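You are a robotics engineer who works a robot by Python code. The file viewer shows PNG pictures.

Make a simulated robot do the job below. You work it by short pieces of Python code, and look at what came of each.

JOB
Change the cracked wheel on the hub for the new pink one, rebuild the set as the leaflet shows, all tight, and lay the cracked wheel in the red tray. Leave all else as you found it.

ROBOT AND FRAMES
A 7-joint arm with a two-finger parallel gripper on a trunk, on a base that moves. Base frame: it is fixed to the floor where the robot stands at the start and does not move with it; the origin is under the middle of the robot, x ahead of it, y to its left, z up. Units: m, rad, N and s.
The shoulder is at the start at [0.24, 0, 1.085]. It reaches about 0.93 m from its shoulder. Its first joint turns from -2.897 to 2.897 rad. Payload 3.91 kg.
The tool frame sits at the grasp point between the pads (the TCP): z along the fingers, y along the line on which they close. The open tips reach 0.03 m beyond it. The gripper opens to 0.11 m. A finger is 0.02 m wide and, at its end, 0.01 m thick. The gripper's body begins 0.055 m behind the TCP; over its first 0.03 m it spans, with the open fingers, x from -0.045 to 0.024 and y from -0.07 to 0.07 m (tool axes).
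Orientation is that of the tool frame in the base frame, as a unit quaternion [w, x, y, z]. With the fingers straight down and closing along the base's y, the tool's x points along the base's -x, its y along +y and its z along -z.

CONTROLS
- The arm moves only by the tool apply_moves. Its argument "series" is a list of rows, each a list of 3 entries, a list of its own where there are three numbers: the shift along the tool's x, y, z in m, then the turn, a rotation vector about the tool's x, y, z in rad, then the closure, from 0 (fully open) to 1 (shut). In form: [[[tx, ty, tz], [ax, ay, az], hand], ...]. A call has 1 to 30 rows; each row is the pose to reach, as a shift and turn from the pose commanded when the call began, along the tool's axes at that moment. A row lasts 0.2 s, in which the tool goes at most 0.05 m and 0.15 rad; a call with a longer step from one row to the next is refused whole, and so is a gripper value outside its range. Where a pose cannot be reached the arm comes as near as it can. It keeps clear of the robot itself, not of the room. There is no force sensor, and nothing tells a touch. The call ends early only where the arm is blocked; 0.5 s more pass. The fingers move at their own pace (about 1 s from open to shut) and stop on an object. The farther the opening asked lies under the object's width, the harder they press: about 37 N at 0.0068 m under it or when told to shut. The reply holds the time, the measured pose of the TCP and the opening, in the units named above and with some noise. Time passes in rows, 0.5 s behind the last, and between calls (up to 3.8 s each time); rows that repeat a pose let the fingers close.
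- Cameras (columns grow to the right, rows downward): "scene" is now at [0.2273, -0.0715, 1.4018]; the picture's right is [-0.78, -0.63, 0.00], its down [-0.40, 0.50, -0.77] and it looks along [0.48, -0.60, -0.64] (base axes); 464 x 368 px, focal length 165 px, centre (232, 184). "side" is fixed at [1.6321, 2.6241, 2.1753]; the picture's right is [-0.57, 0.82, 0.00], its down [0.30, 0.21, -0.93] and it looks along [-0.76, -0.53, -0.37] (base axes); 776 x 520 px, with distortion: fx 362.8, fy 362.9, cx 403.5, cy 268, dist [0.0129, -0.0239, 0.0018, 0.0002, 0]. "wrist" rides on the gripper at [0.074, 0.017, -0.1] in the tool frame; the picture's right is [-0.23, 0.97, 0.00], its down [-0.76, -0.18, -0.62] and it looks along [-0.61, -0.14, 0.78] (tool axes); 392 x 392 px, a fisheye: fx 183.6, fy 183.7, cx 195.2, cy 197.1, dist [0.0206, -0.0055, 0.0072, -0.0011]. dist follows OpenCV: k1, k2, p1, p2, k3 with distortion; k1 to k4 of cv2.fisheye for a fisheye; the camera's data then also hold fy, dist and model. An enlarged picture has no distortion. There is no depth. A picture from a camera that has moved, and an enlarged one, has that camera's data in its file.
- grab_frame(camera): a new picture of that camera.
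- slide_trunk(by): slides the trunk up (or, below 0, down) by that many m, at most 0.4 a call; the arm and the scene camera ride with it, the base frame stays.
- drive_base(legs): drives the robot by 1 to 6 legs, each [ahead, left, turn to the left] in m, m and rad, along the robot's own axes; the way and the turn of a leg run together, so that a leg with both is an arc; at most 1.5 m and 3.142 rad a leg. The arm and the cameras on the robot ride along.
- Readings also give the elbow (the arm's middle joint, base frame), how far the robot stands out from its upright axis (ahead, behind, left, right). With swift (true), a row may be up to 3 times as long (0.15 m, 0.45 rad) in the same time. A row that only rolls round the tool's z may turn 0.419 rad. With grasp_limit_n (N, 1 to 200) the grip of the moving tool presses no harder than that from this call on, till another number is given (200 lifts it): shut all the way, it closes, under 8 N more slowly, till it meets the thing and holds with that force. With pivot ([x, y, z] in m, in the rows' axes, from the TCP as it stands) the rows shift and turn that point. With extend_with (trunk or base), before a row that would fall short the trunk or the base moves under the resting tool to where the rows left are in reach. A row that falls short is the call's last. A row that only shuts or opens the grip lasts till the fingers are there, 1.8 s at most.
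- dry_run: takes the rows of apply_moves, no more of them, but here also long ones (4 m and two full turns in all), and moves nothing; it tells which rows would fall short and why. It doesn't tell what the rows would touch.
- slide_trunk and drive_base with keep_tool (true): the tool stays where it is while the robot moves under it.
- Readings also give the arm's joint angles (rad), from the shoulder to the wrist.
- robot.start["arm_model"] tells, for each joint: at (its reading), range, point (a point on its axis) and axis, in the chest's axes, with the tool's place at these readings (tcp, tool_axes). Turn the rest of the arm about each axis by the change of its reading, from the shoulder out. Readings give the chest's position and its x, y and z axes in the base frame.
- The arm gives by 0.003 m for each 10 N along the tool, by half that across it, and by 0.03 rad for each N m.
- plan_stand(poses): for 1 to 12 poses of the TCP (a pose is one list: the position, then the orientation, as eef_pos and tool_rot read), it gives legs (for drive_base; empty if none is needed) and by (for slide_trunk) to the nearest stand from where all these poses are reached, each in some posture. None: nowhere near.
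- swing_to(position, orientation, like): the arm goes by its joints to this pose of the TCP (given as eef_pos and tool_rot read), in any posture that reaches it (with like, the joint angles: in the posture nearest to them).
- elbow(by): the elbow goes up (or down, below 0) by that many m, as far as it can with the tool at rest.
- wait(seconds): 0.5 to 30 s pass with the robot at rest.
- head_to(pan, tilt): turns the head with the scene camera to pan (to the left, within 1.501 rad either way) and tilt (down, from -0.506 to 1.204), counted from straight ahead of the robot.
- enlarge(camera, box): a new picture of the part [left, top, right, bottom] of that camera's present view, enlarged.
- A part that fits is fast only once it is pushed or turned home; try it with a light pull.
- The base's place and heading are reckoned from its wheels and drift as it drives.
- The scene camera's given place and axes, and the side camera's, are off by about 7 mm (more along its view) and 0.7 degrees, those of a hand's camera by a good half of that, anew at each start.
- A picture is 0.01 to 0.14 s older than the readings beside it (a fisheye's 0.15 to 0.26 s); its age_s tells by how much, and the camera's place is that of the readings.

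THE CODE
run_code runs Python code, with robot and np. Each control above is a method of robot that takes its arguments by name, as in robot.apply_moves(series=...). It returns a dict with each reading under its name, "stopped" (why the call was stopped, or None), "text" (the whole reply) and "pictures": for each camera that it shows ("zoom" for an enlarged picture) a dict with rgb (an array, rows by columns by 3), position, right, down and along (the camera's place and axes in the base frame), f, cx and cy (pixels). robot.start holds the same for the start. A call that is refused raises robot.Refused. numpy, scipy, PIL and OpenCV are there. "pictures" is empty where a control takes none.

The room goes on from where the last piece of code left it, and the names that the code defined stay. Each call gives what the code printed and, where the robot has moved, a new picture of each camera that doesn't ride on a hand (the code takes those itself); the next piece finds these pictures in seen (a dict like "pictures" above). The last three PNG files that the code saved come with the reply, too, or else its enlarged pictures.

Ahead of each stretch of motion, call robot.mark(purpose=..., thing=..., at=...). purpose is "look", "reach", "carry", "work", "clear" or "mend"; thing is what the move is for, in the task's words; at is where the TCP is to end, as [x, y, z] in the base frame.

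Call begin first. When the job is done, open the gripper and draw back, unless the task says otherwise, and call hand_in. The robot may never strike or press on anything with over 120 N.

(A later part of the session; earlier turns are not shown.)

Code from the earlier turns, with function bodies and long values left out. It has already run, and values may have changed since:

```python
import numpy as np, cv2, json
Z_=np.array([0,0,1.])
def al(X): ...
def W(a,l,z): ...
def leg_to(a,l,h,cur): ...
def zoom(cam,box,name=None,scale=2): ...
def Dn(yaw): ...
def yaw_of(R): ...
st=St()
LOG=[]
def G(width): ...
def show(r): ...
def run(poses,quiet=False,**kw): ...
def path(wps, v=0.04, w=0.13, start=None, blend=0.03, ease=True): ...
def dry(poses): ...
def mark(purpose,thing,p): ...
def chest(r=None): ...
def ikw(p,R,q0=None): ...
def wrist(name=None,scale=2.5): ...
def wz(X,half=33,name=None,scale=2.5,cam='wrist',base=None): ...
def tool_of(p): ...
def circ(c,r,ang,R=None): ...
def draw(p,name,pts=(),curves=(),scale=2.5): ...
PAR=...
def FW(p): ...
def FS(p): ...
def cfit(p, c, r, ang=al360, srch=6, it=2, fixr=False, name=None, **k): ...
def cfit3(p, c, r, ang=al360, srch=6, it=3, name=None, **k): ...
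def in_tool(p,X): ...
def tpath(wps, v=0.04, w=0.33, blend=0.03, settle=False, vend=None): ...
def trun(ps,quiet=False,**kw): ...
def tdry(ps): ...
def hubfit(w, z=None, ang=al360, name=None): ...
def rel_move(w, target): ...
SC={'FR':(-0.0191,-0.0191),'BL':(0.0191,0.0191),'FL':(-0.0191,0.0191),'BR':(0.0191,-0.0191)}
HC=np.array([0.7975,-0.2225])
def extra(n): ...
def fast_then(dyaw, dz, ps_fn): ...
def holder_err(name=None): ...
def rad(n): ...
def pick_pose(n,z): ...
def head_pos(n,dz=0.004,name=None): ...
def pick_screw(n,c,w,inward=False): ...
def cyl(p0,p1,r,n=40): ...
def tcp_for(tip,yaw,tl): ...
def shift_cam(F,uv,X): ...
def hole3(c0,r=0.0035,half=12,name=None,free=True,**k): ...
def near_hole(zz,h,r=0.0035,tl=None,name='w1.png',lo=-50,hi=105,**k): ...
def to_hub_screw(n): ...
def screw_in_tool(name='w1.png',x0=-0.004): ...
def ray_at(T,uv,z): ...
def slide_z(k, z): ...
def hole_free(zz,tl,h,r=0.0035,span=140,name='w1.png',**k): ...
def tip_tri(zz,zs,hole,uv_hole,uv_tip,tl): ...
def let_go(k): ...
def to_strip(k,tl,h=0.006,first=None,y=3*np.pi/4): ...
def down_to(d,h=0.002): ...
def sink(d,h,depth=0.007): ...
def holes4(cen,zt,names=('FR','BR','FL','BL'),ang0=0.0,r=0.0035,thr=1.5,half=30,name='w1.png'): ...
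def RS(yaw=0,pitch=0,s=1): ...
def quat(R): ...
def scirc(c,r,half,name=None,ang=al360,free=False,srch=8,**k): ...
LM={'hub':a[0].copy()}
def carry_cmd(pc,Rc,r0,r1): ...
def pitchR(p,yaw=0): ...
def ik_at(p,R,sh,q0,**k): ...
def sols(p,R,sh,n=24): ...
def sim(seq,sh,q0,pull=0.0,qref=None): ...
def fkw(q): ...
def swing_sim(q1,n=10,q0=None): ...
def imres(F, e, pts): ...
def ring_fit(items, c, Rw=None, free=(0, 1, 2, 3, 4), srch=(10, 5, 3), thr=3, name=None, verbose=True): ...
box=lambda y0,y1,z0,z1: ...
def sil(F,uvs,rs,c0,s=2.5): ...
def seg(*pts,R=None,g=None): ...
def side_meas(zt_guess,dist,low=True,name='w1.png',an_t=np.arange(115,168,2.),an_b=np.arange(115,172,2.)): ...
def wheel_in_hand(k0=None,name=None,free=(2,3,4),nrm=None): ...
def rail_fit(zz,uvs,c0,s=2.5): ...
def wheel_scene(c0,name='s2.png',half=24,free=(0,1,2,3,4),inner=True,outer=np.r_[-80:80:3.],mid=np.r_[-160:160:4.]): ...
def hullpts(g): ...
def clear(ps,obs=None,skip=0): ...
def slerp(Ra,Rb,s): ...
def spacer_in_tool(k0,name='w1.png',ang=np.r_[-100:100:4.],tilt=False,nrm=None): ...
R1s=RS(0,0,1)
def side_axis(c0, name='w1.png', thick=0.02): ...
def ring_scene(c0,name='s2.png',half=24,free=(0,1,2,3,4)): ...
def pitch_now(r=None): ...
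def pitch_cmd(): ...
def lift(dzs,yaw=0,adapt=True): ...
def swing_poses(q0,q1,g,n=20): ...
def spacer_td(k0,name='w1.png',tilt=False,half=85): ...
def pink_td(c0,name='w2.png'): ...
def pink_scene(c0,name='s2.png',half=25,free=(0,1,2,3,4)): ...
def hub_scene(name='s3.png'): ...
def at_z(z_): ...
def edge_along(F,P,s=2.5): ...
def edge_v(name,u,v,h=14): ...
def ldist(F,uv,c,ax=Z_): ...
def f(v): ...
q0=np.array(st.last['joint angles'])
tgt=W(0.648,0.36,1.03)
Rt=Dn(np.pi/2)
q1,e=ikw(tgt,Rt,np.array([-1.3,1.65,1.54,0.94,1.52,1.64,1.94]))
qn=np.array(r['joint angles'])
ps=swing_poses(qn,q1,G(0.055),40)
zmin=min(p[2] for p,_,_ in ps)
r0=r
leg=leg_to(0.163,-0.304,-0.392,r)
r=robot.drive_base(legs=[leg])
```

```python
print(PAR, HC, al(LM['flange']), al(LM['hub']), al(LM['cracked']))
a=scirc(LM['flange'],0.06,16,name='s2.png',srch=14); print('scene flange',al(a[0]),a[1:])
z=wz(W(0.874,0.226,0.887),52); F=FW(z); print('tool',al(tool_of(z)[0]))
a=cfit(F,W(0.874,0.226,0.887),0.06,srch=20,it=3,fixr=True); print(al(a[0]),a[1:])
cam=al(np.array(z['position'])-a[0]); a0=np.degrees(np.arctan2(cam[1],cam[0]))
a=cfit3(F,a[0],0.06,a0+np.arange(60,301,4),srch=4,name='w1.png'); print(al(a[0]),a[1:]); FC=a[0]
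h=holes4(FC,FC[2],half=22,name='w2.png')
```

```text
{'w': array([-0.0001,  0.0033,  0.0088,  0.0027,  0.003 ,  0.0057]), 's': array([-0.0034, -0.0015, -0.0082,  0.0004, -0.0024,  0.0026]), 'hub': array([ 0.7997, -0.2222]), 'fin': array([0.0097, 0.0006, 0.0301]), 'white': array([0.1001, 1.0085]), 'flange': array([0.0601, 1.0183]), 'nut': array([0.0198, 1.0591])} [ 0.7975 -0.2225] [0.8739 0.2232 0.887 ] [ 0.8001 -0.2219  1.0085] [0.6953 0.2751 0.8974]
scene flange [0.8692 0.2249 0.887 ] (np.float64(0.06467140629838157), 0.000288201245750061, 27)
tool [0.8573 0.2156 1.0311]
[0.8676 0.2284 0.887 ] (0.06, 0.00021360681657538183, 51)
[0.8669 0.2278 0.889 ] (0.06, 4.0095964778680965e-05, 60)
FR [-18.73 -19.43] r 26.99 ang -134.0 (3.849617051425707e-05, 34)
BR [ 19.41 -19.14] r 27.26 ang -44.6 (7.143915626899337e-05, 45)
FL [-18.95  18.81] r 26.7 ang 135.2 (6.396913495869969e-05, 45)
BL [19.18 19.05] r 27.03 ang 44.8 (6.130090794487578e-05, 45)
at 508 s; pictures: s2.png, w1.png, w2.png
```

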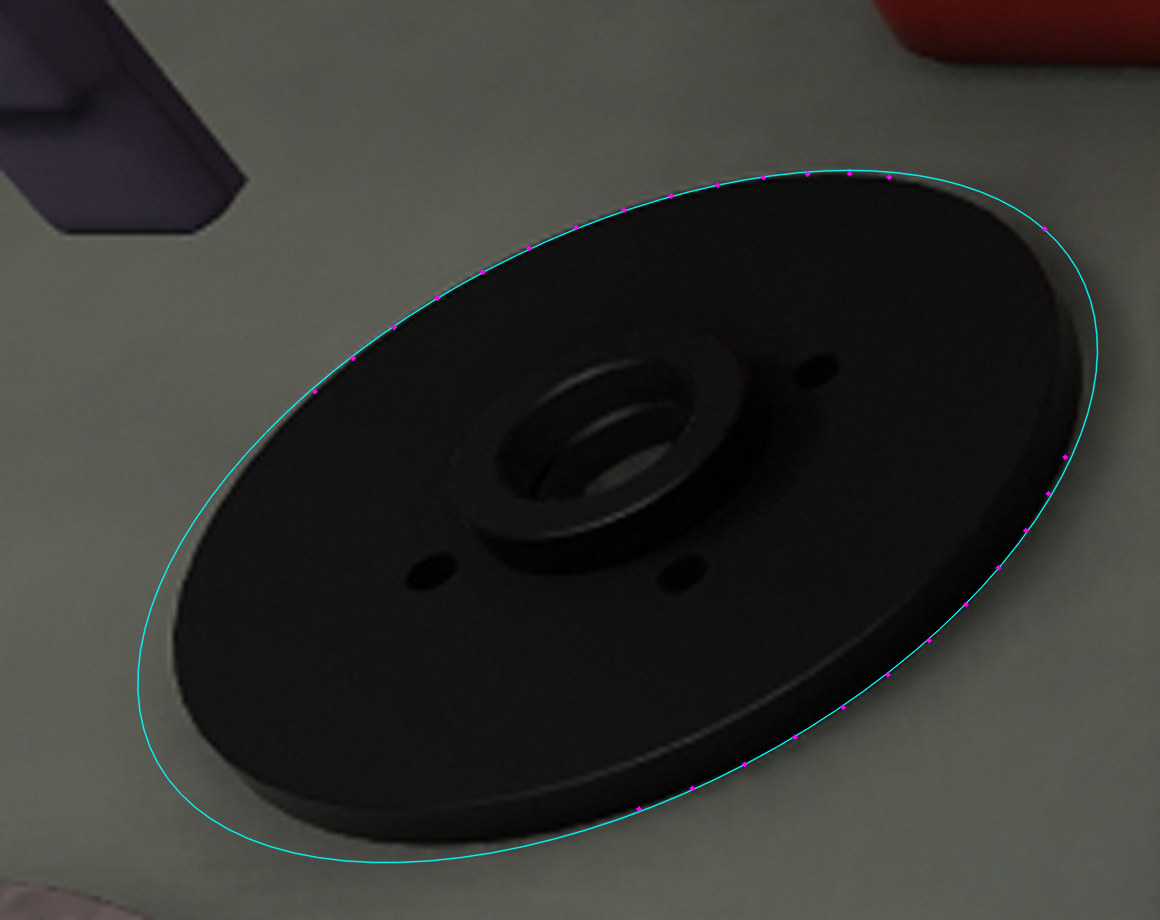

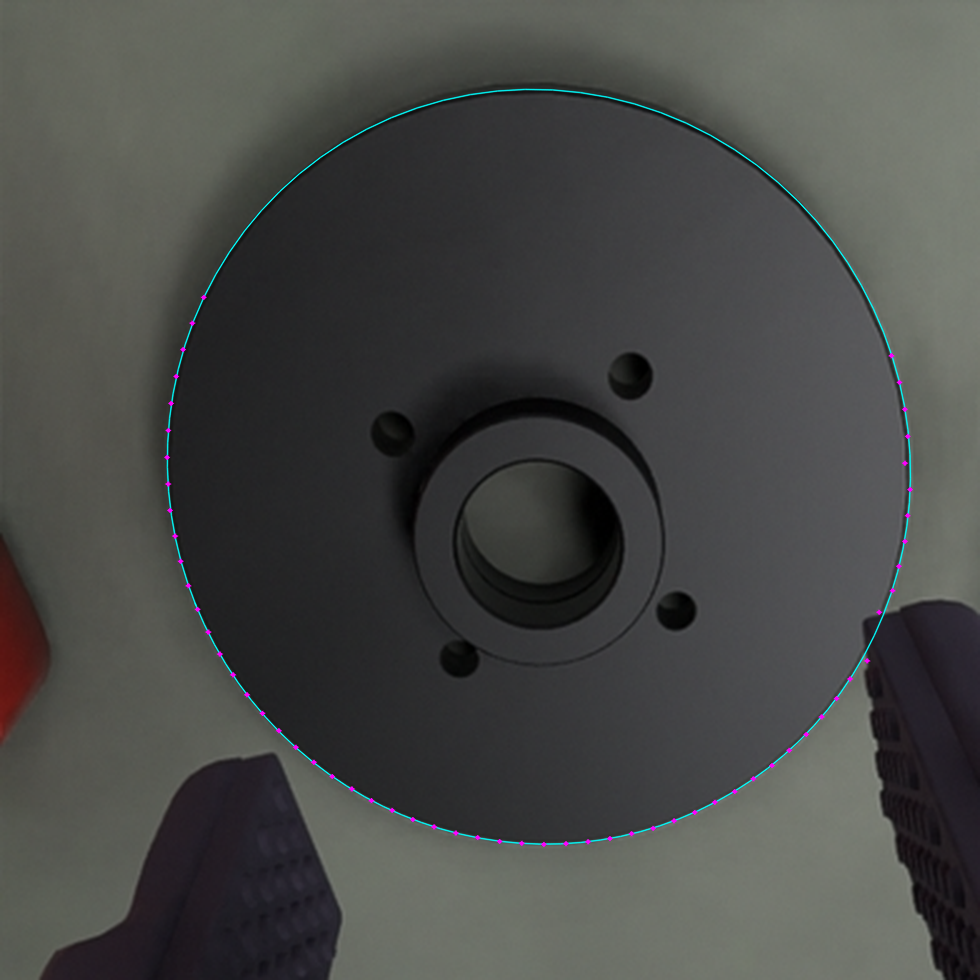

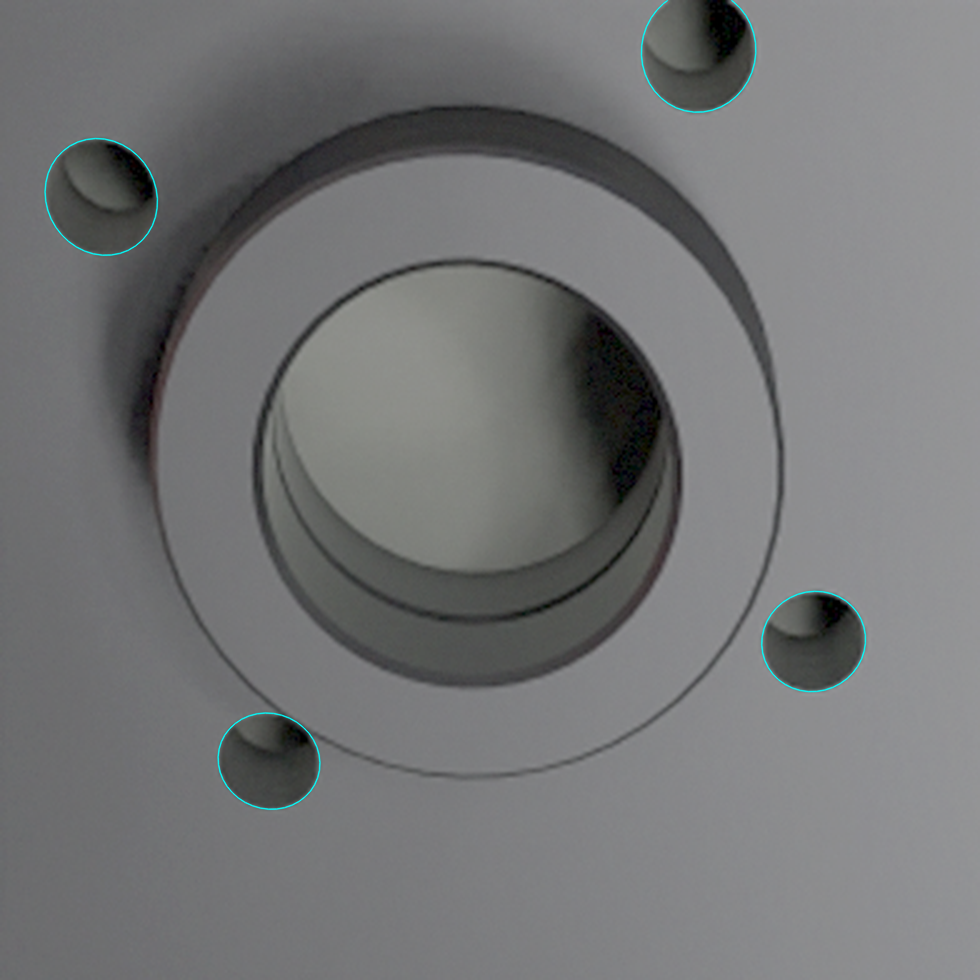

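```python
z=wz(W(0.8013,-0.218,1.008),12,cam='scene'); F=FS(z); P={}; cur=[]
for n in SC:
    c0=W(0.8008+SC[n][0],-0.218+SC[n][1],1.007)
    a=cfit(F,c0,0.003,ang=np.arange(0,360,8),srch=7,it=3,sign=1,thr=1.5,fixr=True); P[n]=al(a[0])[:2]; cur.append(circ(a[0],0.003,np.linspace(0,6.29,40))); print(n,P[n],a[2:])
draw(F,'s2.png',curves=cur)
for p_,q_ in [('BR','FL'),('BR','FR'),('FL','FR')]:
    d=P[p_]-P[q_]; print(p_,q_,np.linalg.norm(d),np.degrees(np.arctan2(d[1],d[0])))
print('centre',(P['BR']+P['FL'])/2)
c,C=chest(); print(al(c),np.arctan2(C[1,0],C[0,0]),C[:,2], z['position'])
for p_,R_,r_ in LOG:
    if r_['time'] in (370.8,376.9,385.8,394.2,499.6): c,C=chest(r_); print(r_['time'],al(c),np.arctan2(C[1,0],C[0,0]),C[:,2],r_['robot x, y, heading'])
zz=zoom('scene',[295,180,365,280],'s3.png',2)
```

```text
FR [ 0.7821 -0.2369] (1.9534100445804323e-05, 45)
BL [ 0.8206 -0.1988] (5.088056629513199e-05, 31)
FL [ 0.7823 -0.1987] (8.664150831160736e-06, 45)
BR [ 0.8204 -0.237 ] (2.4096217535592764e-05, 45)
BR FL 0.05406442530276099 -45.10632295851706
BR FR 0.0383294415602817 -0.21673320610660662
FL FR 0.038155591277892455 89.74344030647595
centre [ 0.8013 -0.2179]
[ 0.3065 -0.3054  1.1623] -0.39359876671276045 [ 0.0002 -0.0001  1.    ] [ 0.2747 -0.4466  1.4775]
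370.8 [ 0.3017 -0.3054  1.166 ] -0.3956603903702377 [0. 0. 1.] [0.0338, -0.3446, -0.389]
376.9 [ 0.3013 -0.3037  1.1647] -0.3956603903702377 [-0.0001  0.0001  1.    ] [0.0338, -0.3446, -0.389]
385.8 [ 0.3008 -0.3053  1.1653] -0.3956603903702377 [0. 0. 1.] [0.0338, -0.3446, -0.389]
394.2 [ 0.0905 -0.1542  1.1583] -0.40628362865950723 [0. 0. 1.] [-0.1056, -0.119, -0.406]
499.6 [ 0.0907 -0.1535  1.16  ] -0.40628362865950723 [0. 0. 1.] [-0.1056, -0.119, -0.406]
at 508 s; pictures: s2.png, s3.png
```

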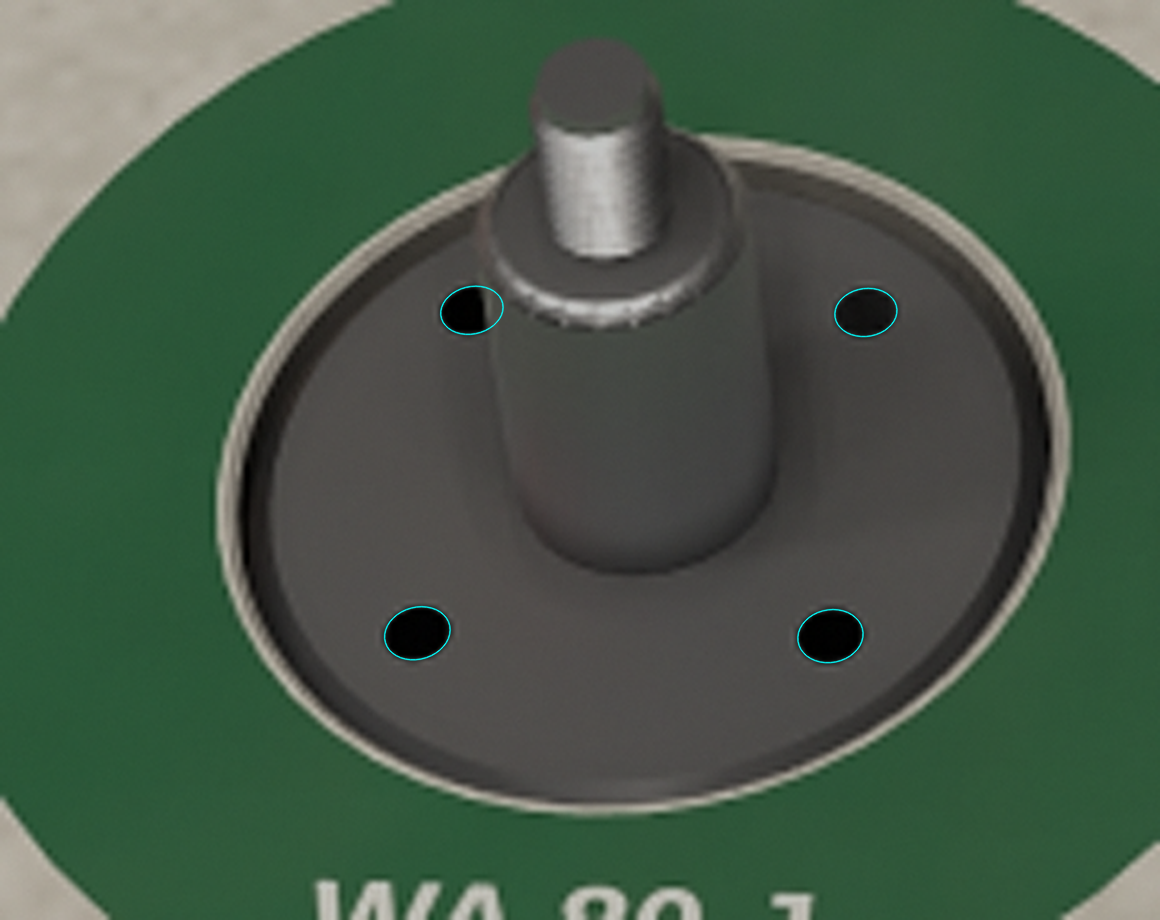

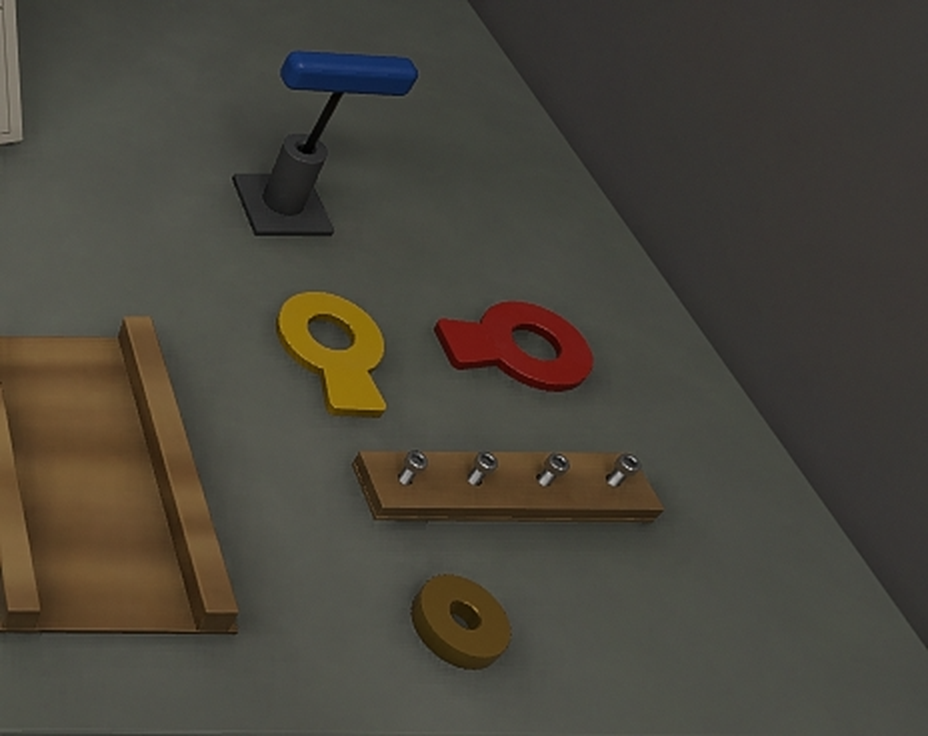

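```python
for p_,R_,r_ in LOG:
    if r_['time'] in (376.9,383.4,384.2): print(r_['time'],al(p_),al(r_['eef_pos']))
st.p=np.array(st.last['eef_pos']); st.R=Dn(1.5855); st.yaw=1.5855
zt=wz(W(0.867,0.228,0.887),52)
FG2=rel_move(zt,FC+Z_*0.0335); print(al(FG2))
mark('reach','flange',FG2)
ps=tpath([(FG2+Z_*0.035,np.pi/2,G(0.055)),(FG2,np.pi/2,G(0.055),0.012)],v=0.03,blend=0.015,settle=True)
r=trun(ps)
def flange_in_tool(name='w1.png',zg=0.0335):
    w=wrist(); t,R=tool_of(w); c=t+R@np.array([0,0,zg]); cam=al(np.array(w['position'])-c); a0=np.degrees(np.arctan2(cam[1],cam[0]))
    z=wz(c+R@np.array([0.012,0,0]),95); F=FW(z)
    a=cfit3(F,c,0.06,a0+np.arange(-110,111,3),srch=8,name=name); k=in_tool(z,a[0]); print('flange top centre in tool',k,a[1:]); return k,a[0],z
k,c_,z_=flange_in_tool()
```

```text
376.9 [ 0.7968 -0.221   1.0488] [ 0.7981 -0.2198  1.0498]
383.4 [0.87   0.225  0.9163] [0.8711 0.2246 0.9191]
384.2 [0.87   0.225  0.9163] [0.8704 0.2233 0.9199]
[0.8648 0.2278 0.9211]
t 509.8 stop None | alz [0.8648 0.2272 0.9229] yaw 1.568 err mm [-0.1 -0.6  1.8] rot [-0.006 -0.001 -0.002] w 0.0547 
   q [-1.178, 1.529, 1.6, 0.649, 1.567, 1.522, 2.107] elb [0.57 0.01 1.15] trunk [-0.677, 0.006]
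flange top centre in tool [-0.0007  0.0006  0.035 ] (0.06, 7.488125312024585e-05, 69)
at 510 s; pictures: scene, side, w1.png
```

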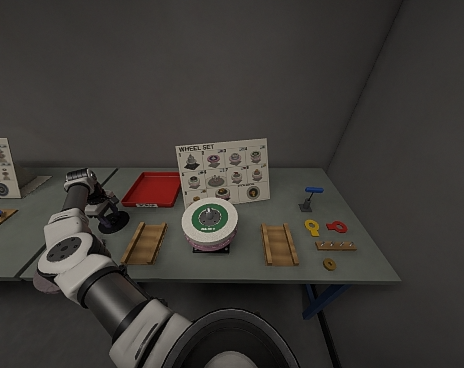

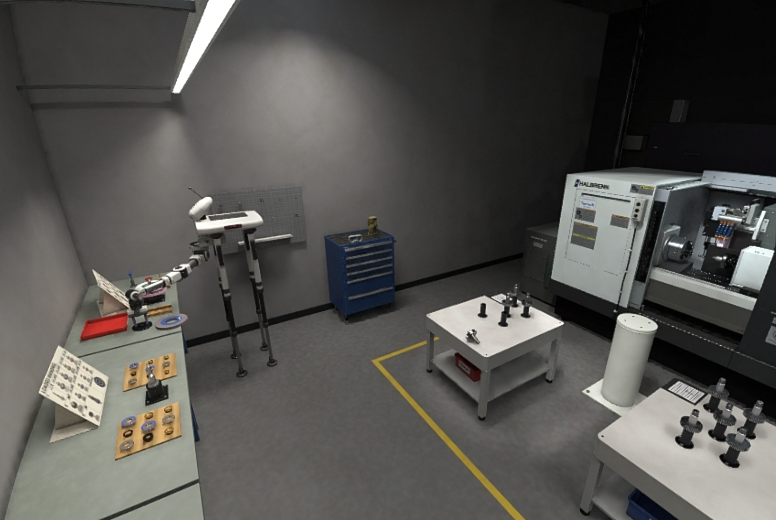

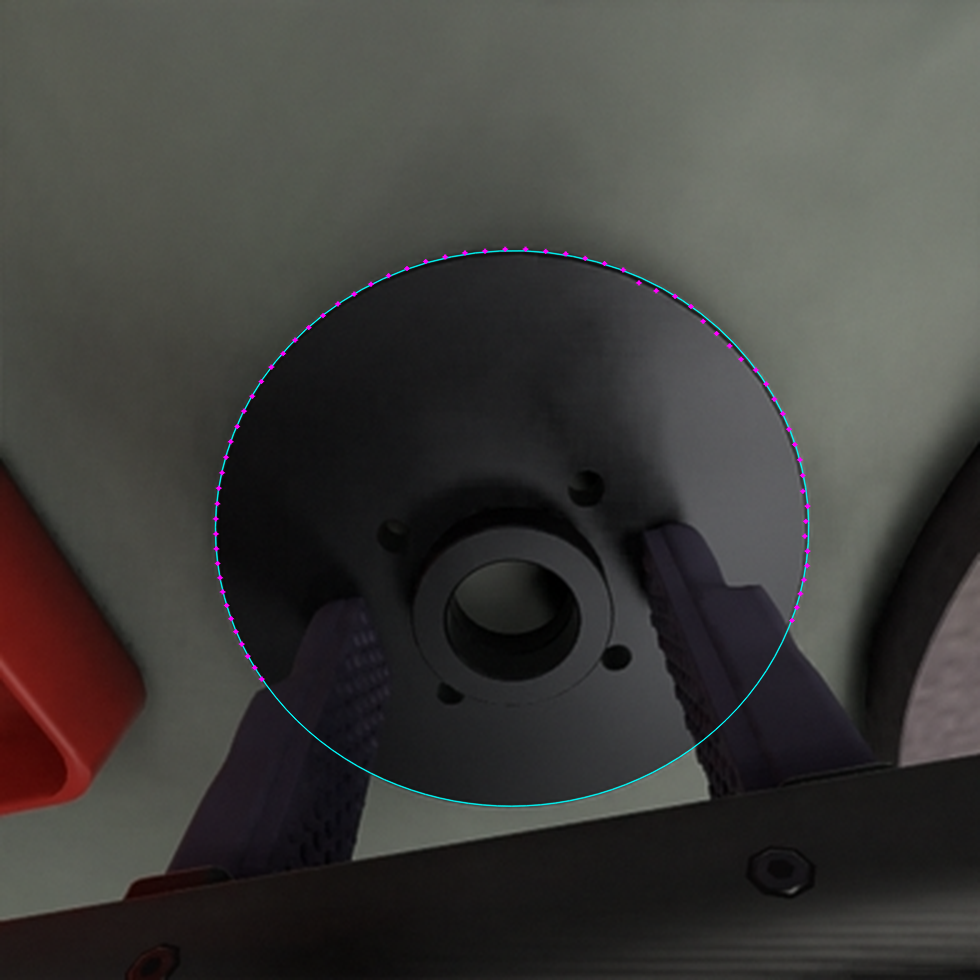

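```python
PAR['hub']=np.array([0.8009,-0.2182]); HC=np.array([0.7987,-0.2185])
FG2=st.p-Z_*0.002
r=trun([(FG2,np.pi/2,G(0.045))],quiet=True); r=trun([(FG2,np.pi/2,1.0)])
k,c_,z_=flange_in_tool(zg=0.033)
assert 0.037<r['gripper_width']<0.042
H5=W(*HC,1.096)-Dn(np.pi/2)@np.array([k[0],k[1],0])
mark('carry','flange',W(*HC,1.049))
ps=tpath([(FG2+Z_*0.04,np.pi/2,1.0,0.02),(W(0.84,0.10,1.09),np.pi/2,1.0),(W(0.81,-0.07,1.128),np.pi/2,1.0),(H5+Z_*0.032,np.pi/2,1.0),(H5,np.pi/2,1.0,0.012)],v=0.04,blend=0.02,settle=True)
tdry(ps); r=trun(ps)
k,c_,z_=flange_in_tool(zg=0.033)
w=wrist('w.png'); a=hubfit(w,name='w2.png'); print(al(a[0]),a[1:],'hub in tool',in_tool(w,a[0]))
```

```text
t 511.3 stop None | alz [0.8665 0.2264 0.9206] yaw 1.571 err mm [ 1.7 -1.4  1.5] rot [-0.006 -0.001  0.   ] w 0.0394 
   q [-1.176, 1.527, 1.602, 0.646, 1.569, 1.518, 2.107] elb [0.57 0.02 1.15] trunk [-0.677, 0.006]
flange top centre in tool [-0.001   0.      0.0322] (0.06, 8.2320373634516e-05, 74)
every row is in reach
t 515.8 stop None | alz [ 0.8007 -0.2187  1.0972] yaw 1.571 err mm [2.  0.8 1.2] rot [0. 0. 0.] w 0.0001 
   q [-1.307, 1.868, 1.349, 2.073, 1.206, 1.613, 0.77] elb [0.53 0.02 1.28] trunk [-0.677, 0.006]
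flange top centre in tool [-0.0002  0.0008  0.0322] (0.06, 0.0006531545377678055, 16)
[ 0.8005 -0.2179  1.0089] (0.1, 8.15413870979137e-05, 51) hub in tool [-0.0012  0.0014  0.089 ]
at 516 s; pictures: scene, side, w1.png, w.png, w2.png
```

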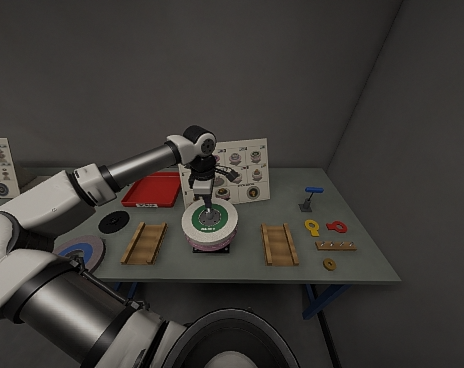

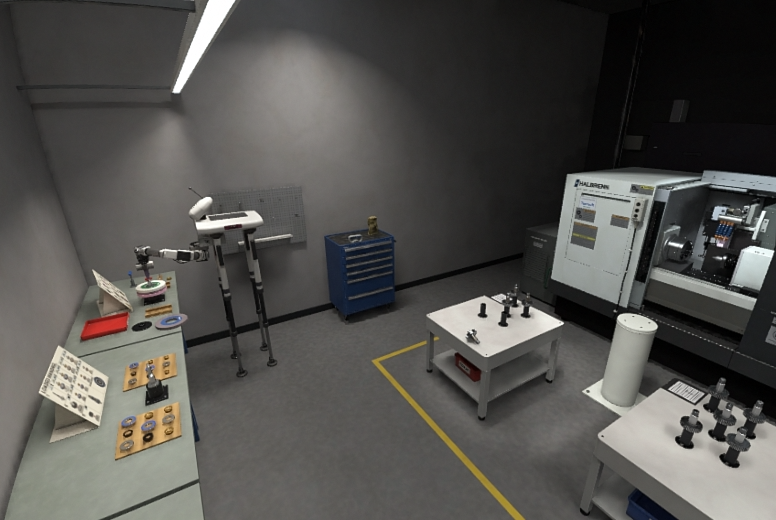

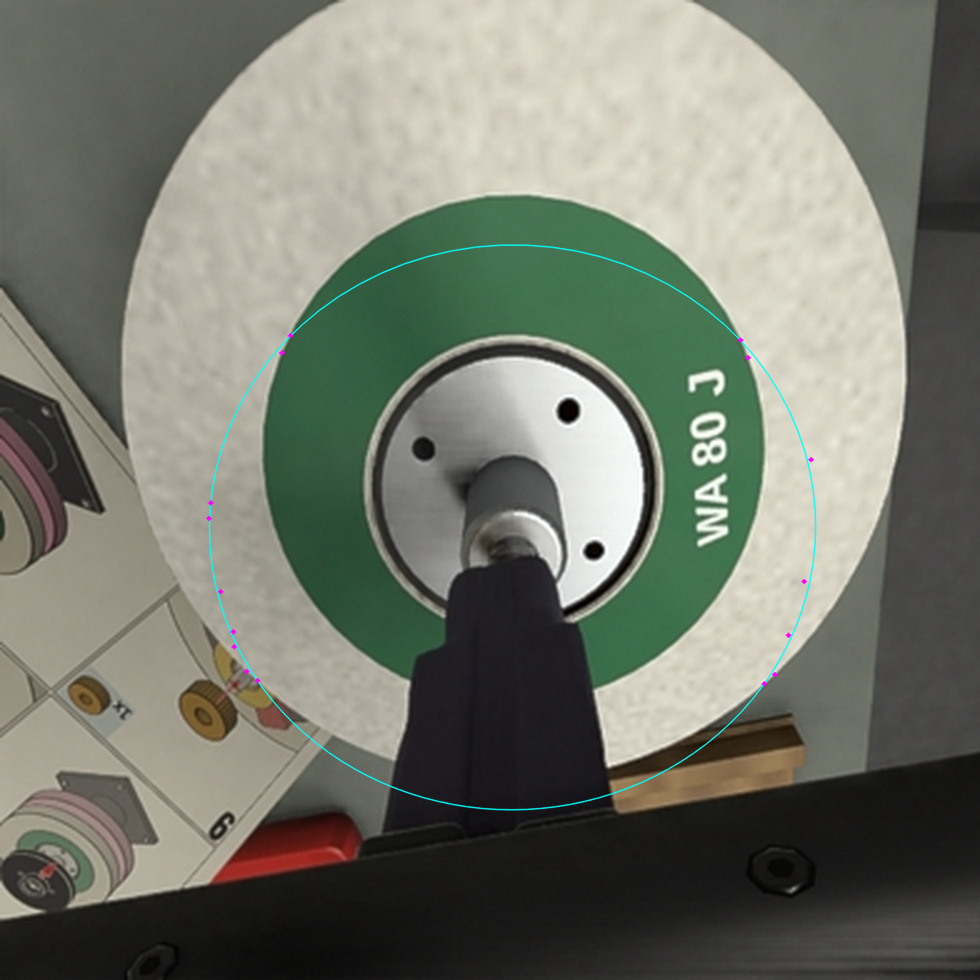

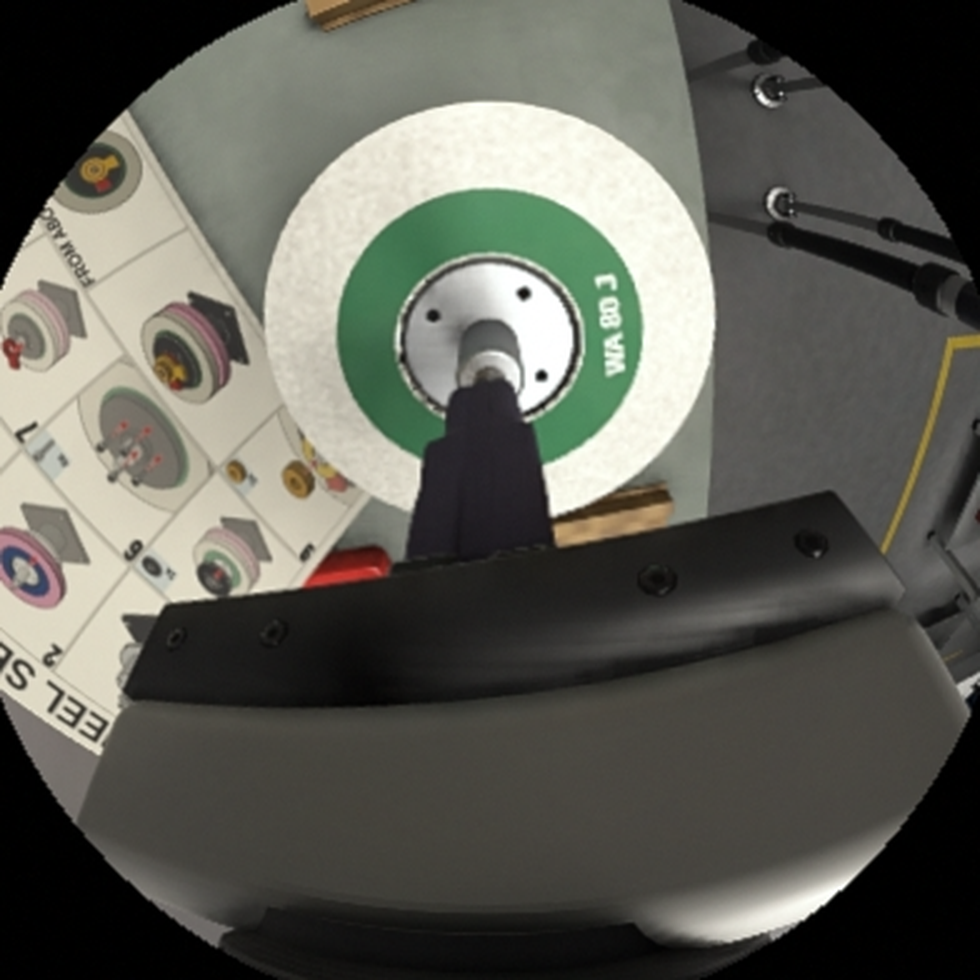

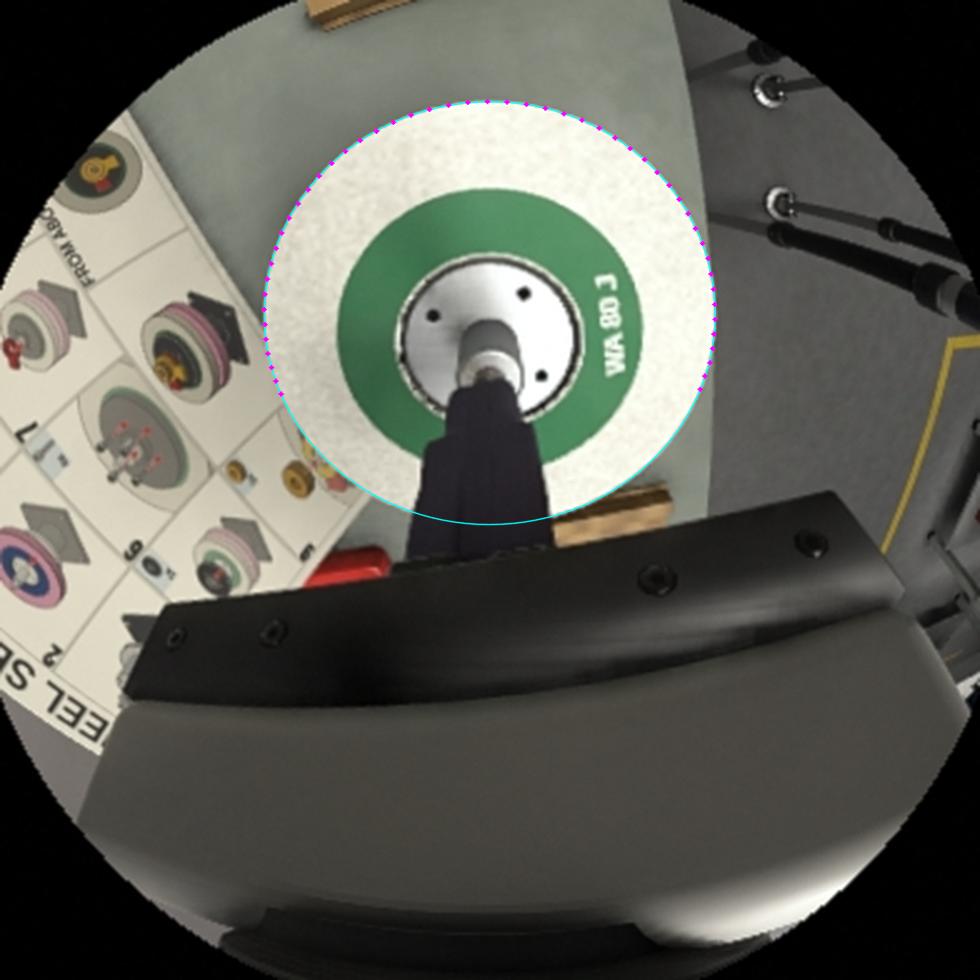

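```python
zz=zoom('scene',[60,185,170,272],'s3.png',2)
z=wz(W(0.87,0.226,0.887),20,cam='scene',name='s2.png',scale=2); F=FS(z)
a=cfit(F,W(0.872,0.226,0.887),0.06,ang=np.arange(-50,120,4),srch=30,it=3,fixr=True,name='s4.png'); print(al(a[0]),a[1:])
print(st.last['text'])
```

```text
[0.8742 0.2275 0.887 ] (0.06, 7.663692298530422e-05, 43)
time: 515.8
eef_pos: [0.6528, -0.5126, 1.0972]
tool_rot: [0.0, -0.553, 0.833, 0.0]
gripper_width: 0.0001
joint angles: [-1.307, 1.868, 1.349, 2.073, 1.206, 1.613, 0.77]
elbow: [0.4919, -0.189, 1.2755]
joints allow a turn about the tool's z of: [2.269, -1.047]
trunk travel left (down, up): [-0.677, 0.006]
robot x, y, heading: [0.0347, -0.3447, -0.394]
stands out: [0.691, 0.34, 0.396, 0.34]
chest position: [0.1639, -0.4007, 1.1624]
chest axes: [[0.9236, -0.3834, 0.0], [0.3834, 0.9236, 0.0], [0.0, 0.0, 1.0]]
head pan, tilt: [0.002, 0.7]
at 516 s; pictures: s3.png, s2.png, s4.png
```

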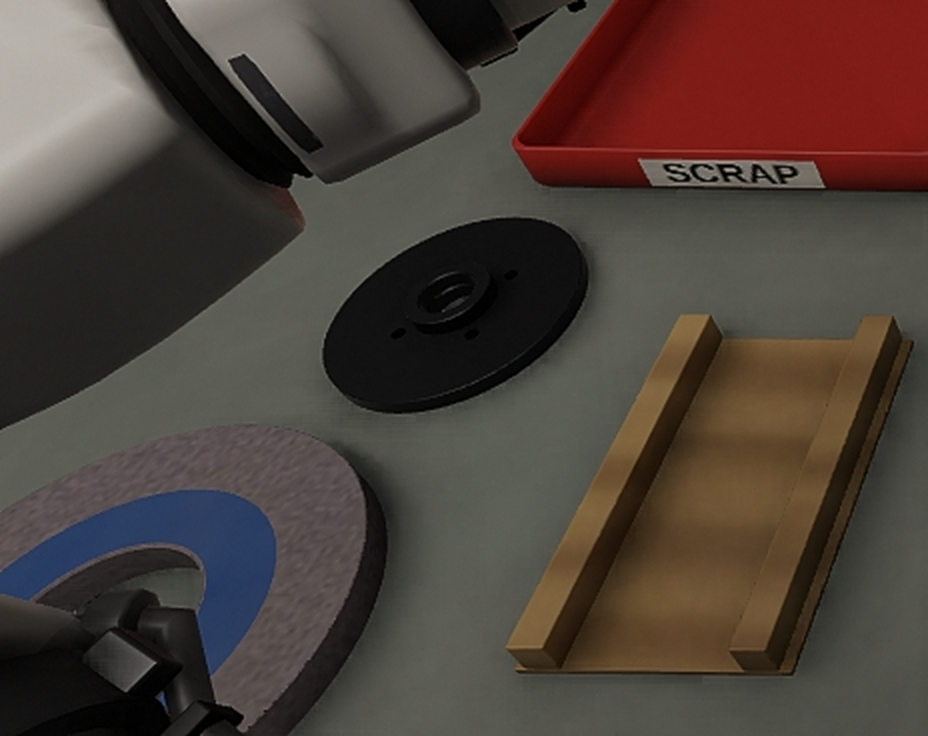

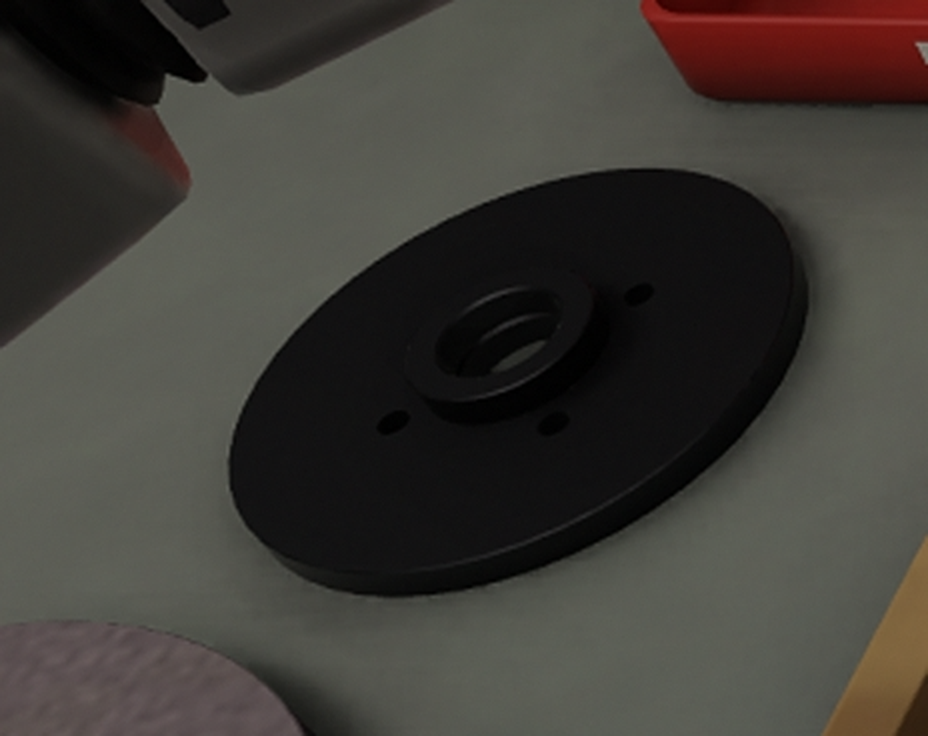

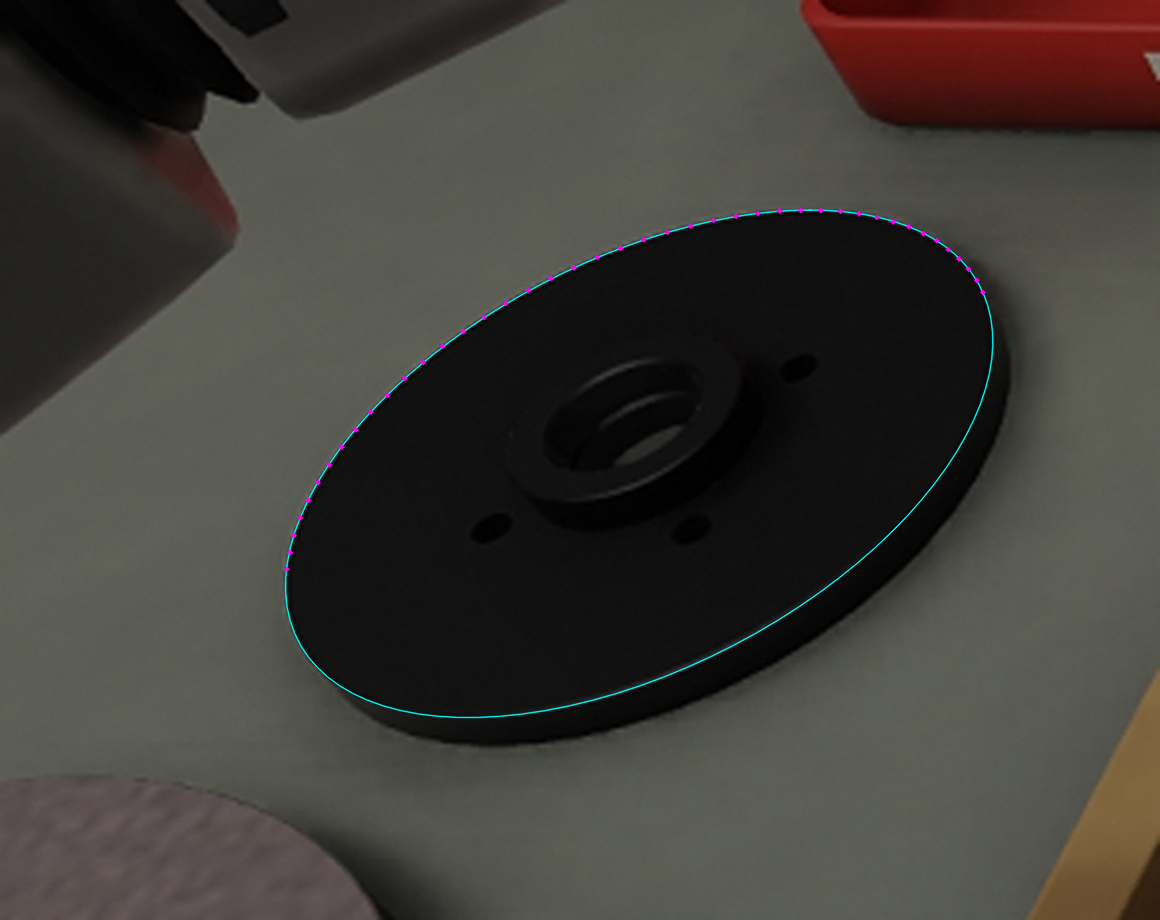

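```python
E=np.array([al(np.array(r_['eef_pos'])-p_) for p_,R_,r_ in LOG if 250<r_['time']<380 and abs(al(p_)[1]+0.22)<0.06 and p_[2]>1.045])
print(len(E),np.median(E,0)*1000,E.std(0)*1000)
hc=a0c=hubfit(w)[0]
z=wz(W(*al(hc)[:2],1.007),36); F=FW(z); P={}; cur=[]
for n in ('FR','BR','FL'):
    c0=W(al(hc)[0]+SC[n][0],al(hc)[1]+SC[n][1],1.0074)
    a=cfit(F,c0,0.003,ang=np.arange(0,360,8),srch=9,it=3,sign=1,thr=1.5,fixr=True); P[n]=al(a[0])[:2]; cur.append(circ(a[0],0.003,np.linspace(0,6.29,40))); print(n,P[n],a[2:])
draw(F,'w2.png',curves=cur)
for p_,q_ in [('BR','FL'),('BR','FR'),('FL','FR')]:
    d=P[p_]-P[q_]; print(p_,q_,np.linalg.norm(d),np.degrees(np.arctan2(d[1],d[0])))
print('centre',(P['BR']+P['FL'])/2,'tool',al(tool_of(z)[0]),yaw_of(tool_of(z)[1]),'in tool',in_tool(z,W(*((P['BR']+P['FL'])/2),1.0089)))
for p_,R_,r_ in LOG:
    if 374<r_['time']<385 or r_['time']>508: print(r_['time'],al(p_),np.round(al(np.array(r_['eef_pos'])-p_)*1000,1),r_['gripper_width'])
```

```text
31 [ 0.0179 -0.4374  1.55  ] [0.7187 0.8394 0.9954]
FR [ 0.7819 -0.2374] (6.307512410428425e-06, 45)
BR [ 0.8201 -0.237 ] (3.673258489696749e-05, 45)
FL [ 0.7815 -0.1992] (6.476369091076763e-06, 45)
BR FL 0.05404294277242771 -44.455844438072916
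BR FR 0.038198990431800604 0.6253074444782682
FL FR 0.038268238112291644 90.56688207816727
centre [ 0.8008 -0.2181] tool [ 0.8016 -0.2191  1.0979] 1.5705142296864465 in tool [-0.001  0.001  0.089]
374.7 [ 0.7975 -0.2225  1.078 ] [-1.4 -0.5  2.2] 0.0578
376.9 [ 0.7968 -0.221   1.0488] [1.3 1.1 1. ] 0.0395
379.1 [ 0.7968 -0.221   1.1188] [0.8 0.1 1.6] 0.0395
383.4 [0.87   0.225  0.9163] [ 1.1 -0.4  2.8] 0.0395
384.2 [0.87   0.225  0.9163] [ 0.4 -1.7  3.6] 0.0547
509.8 [0.8648 0.2278 0.9211] [-0.1 -0.6  1.8] 0.0547
510.4 [0.8648 0.2278 0.9191] [ 2.  -1.3  1.3] 0.0449
511.3 [0.8648 0.2278 0.9191] [ 1.7 -1.4  1.5] 0.0394
515.8 [ 0.7987 -0.2195  1.096 ] [2.  0.8 1.2] 0.0001
at 516 s; pictures: w2.png
```

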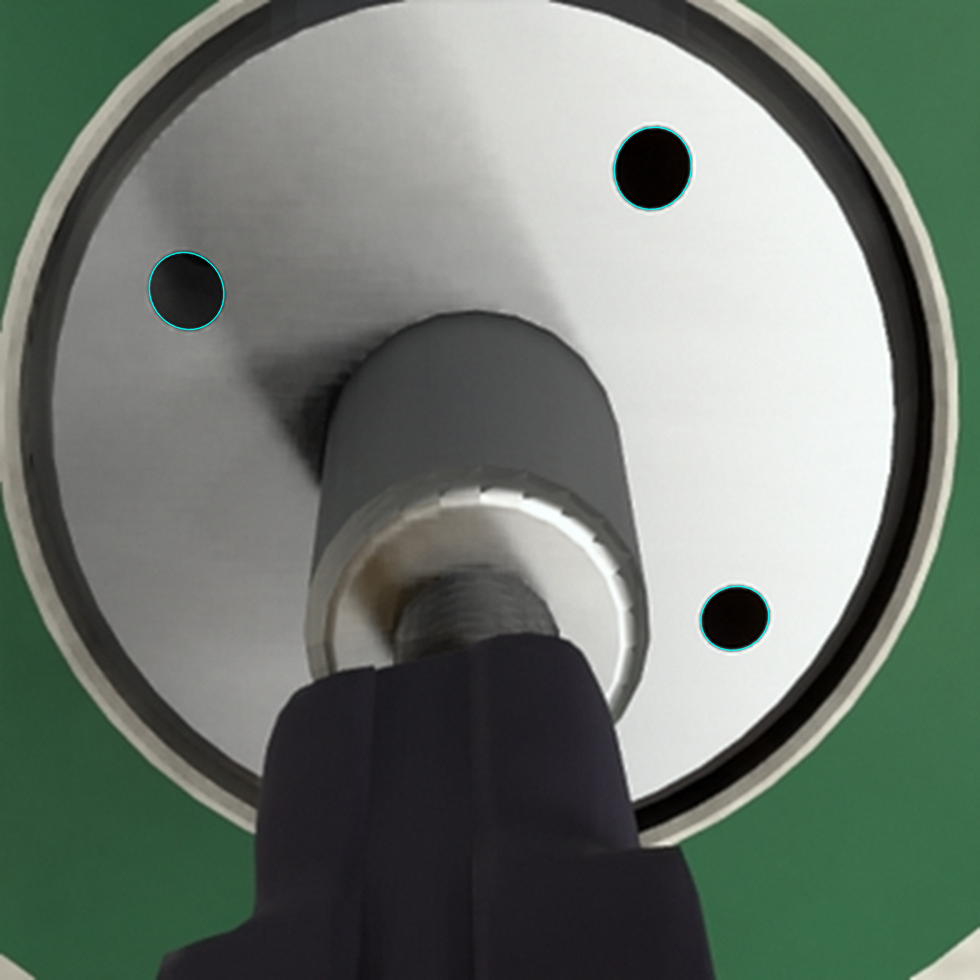

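```python
st.p=st.p+W(0.0012,0,0); HC=np.array([0.7989,-0.2185]); PAR['hub']=np.array([0.8008,-0.2181])
FG3=W(0.8658,0.2285,0.9190)
mark('mend','flange',FG3)
ps=tpath([(W(0.805,-0.14,1.112),np.pi/2,G(0.03)),(W(0.85,0.14,1.05),np.pi/2,G(0.055)),(FG3+Z_*0.04,np.pi/2,G(0.055)),(FG3,np.pi/2,G(0.055),0.012)],v=0.042,blend=0.025,settle=True)
tdry(ps); r=trun(ps)
k,c_,z_=flange_in_tool(zg=0.033)
h=holes4(c_,c_[2]+0.0005,half=34,name='w2.png')
```

```text
every row is in reach
t 519.7 stop None | alz [0.8659 0.2278 0.9205] yaw 1.571 err mm [ 0.1 -0.7  1.5] rot [-0.003  0.002  0.   ] w 0.0543 
   q [-1.176, 1.531, 1.616, 0.648, 1.557, 1.513, 2.107] elb [0.58 0.01 1.14] trunk [-0.677, 0.006]
flange top centre in tool [-0.0009 -0.0004  0.0331] (0.06, 7.800538382101568e-05, 69)
FR [-18.87 -19.41] r 27.08 ang -134.2 (3.1563407159329766e-05, 24)
BR [ 19.52 -19.12] r 27.32 ang -44.4 (7.567723453207531e-05, 25)
FL [-19.11  18.93] r 26.9 ang 135.3 (4.3989792913902426e-05, 45)
BL [19.09 19.33] r 27.17 ang 45.4 (3.550793758107197e-05, 31)
at 520 s; pictures: scene, side, w1.png, w2.png
```

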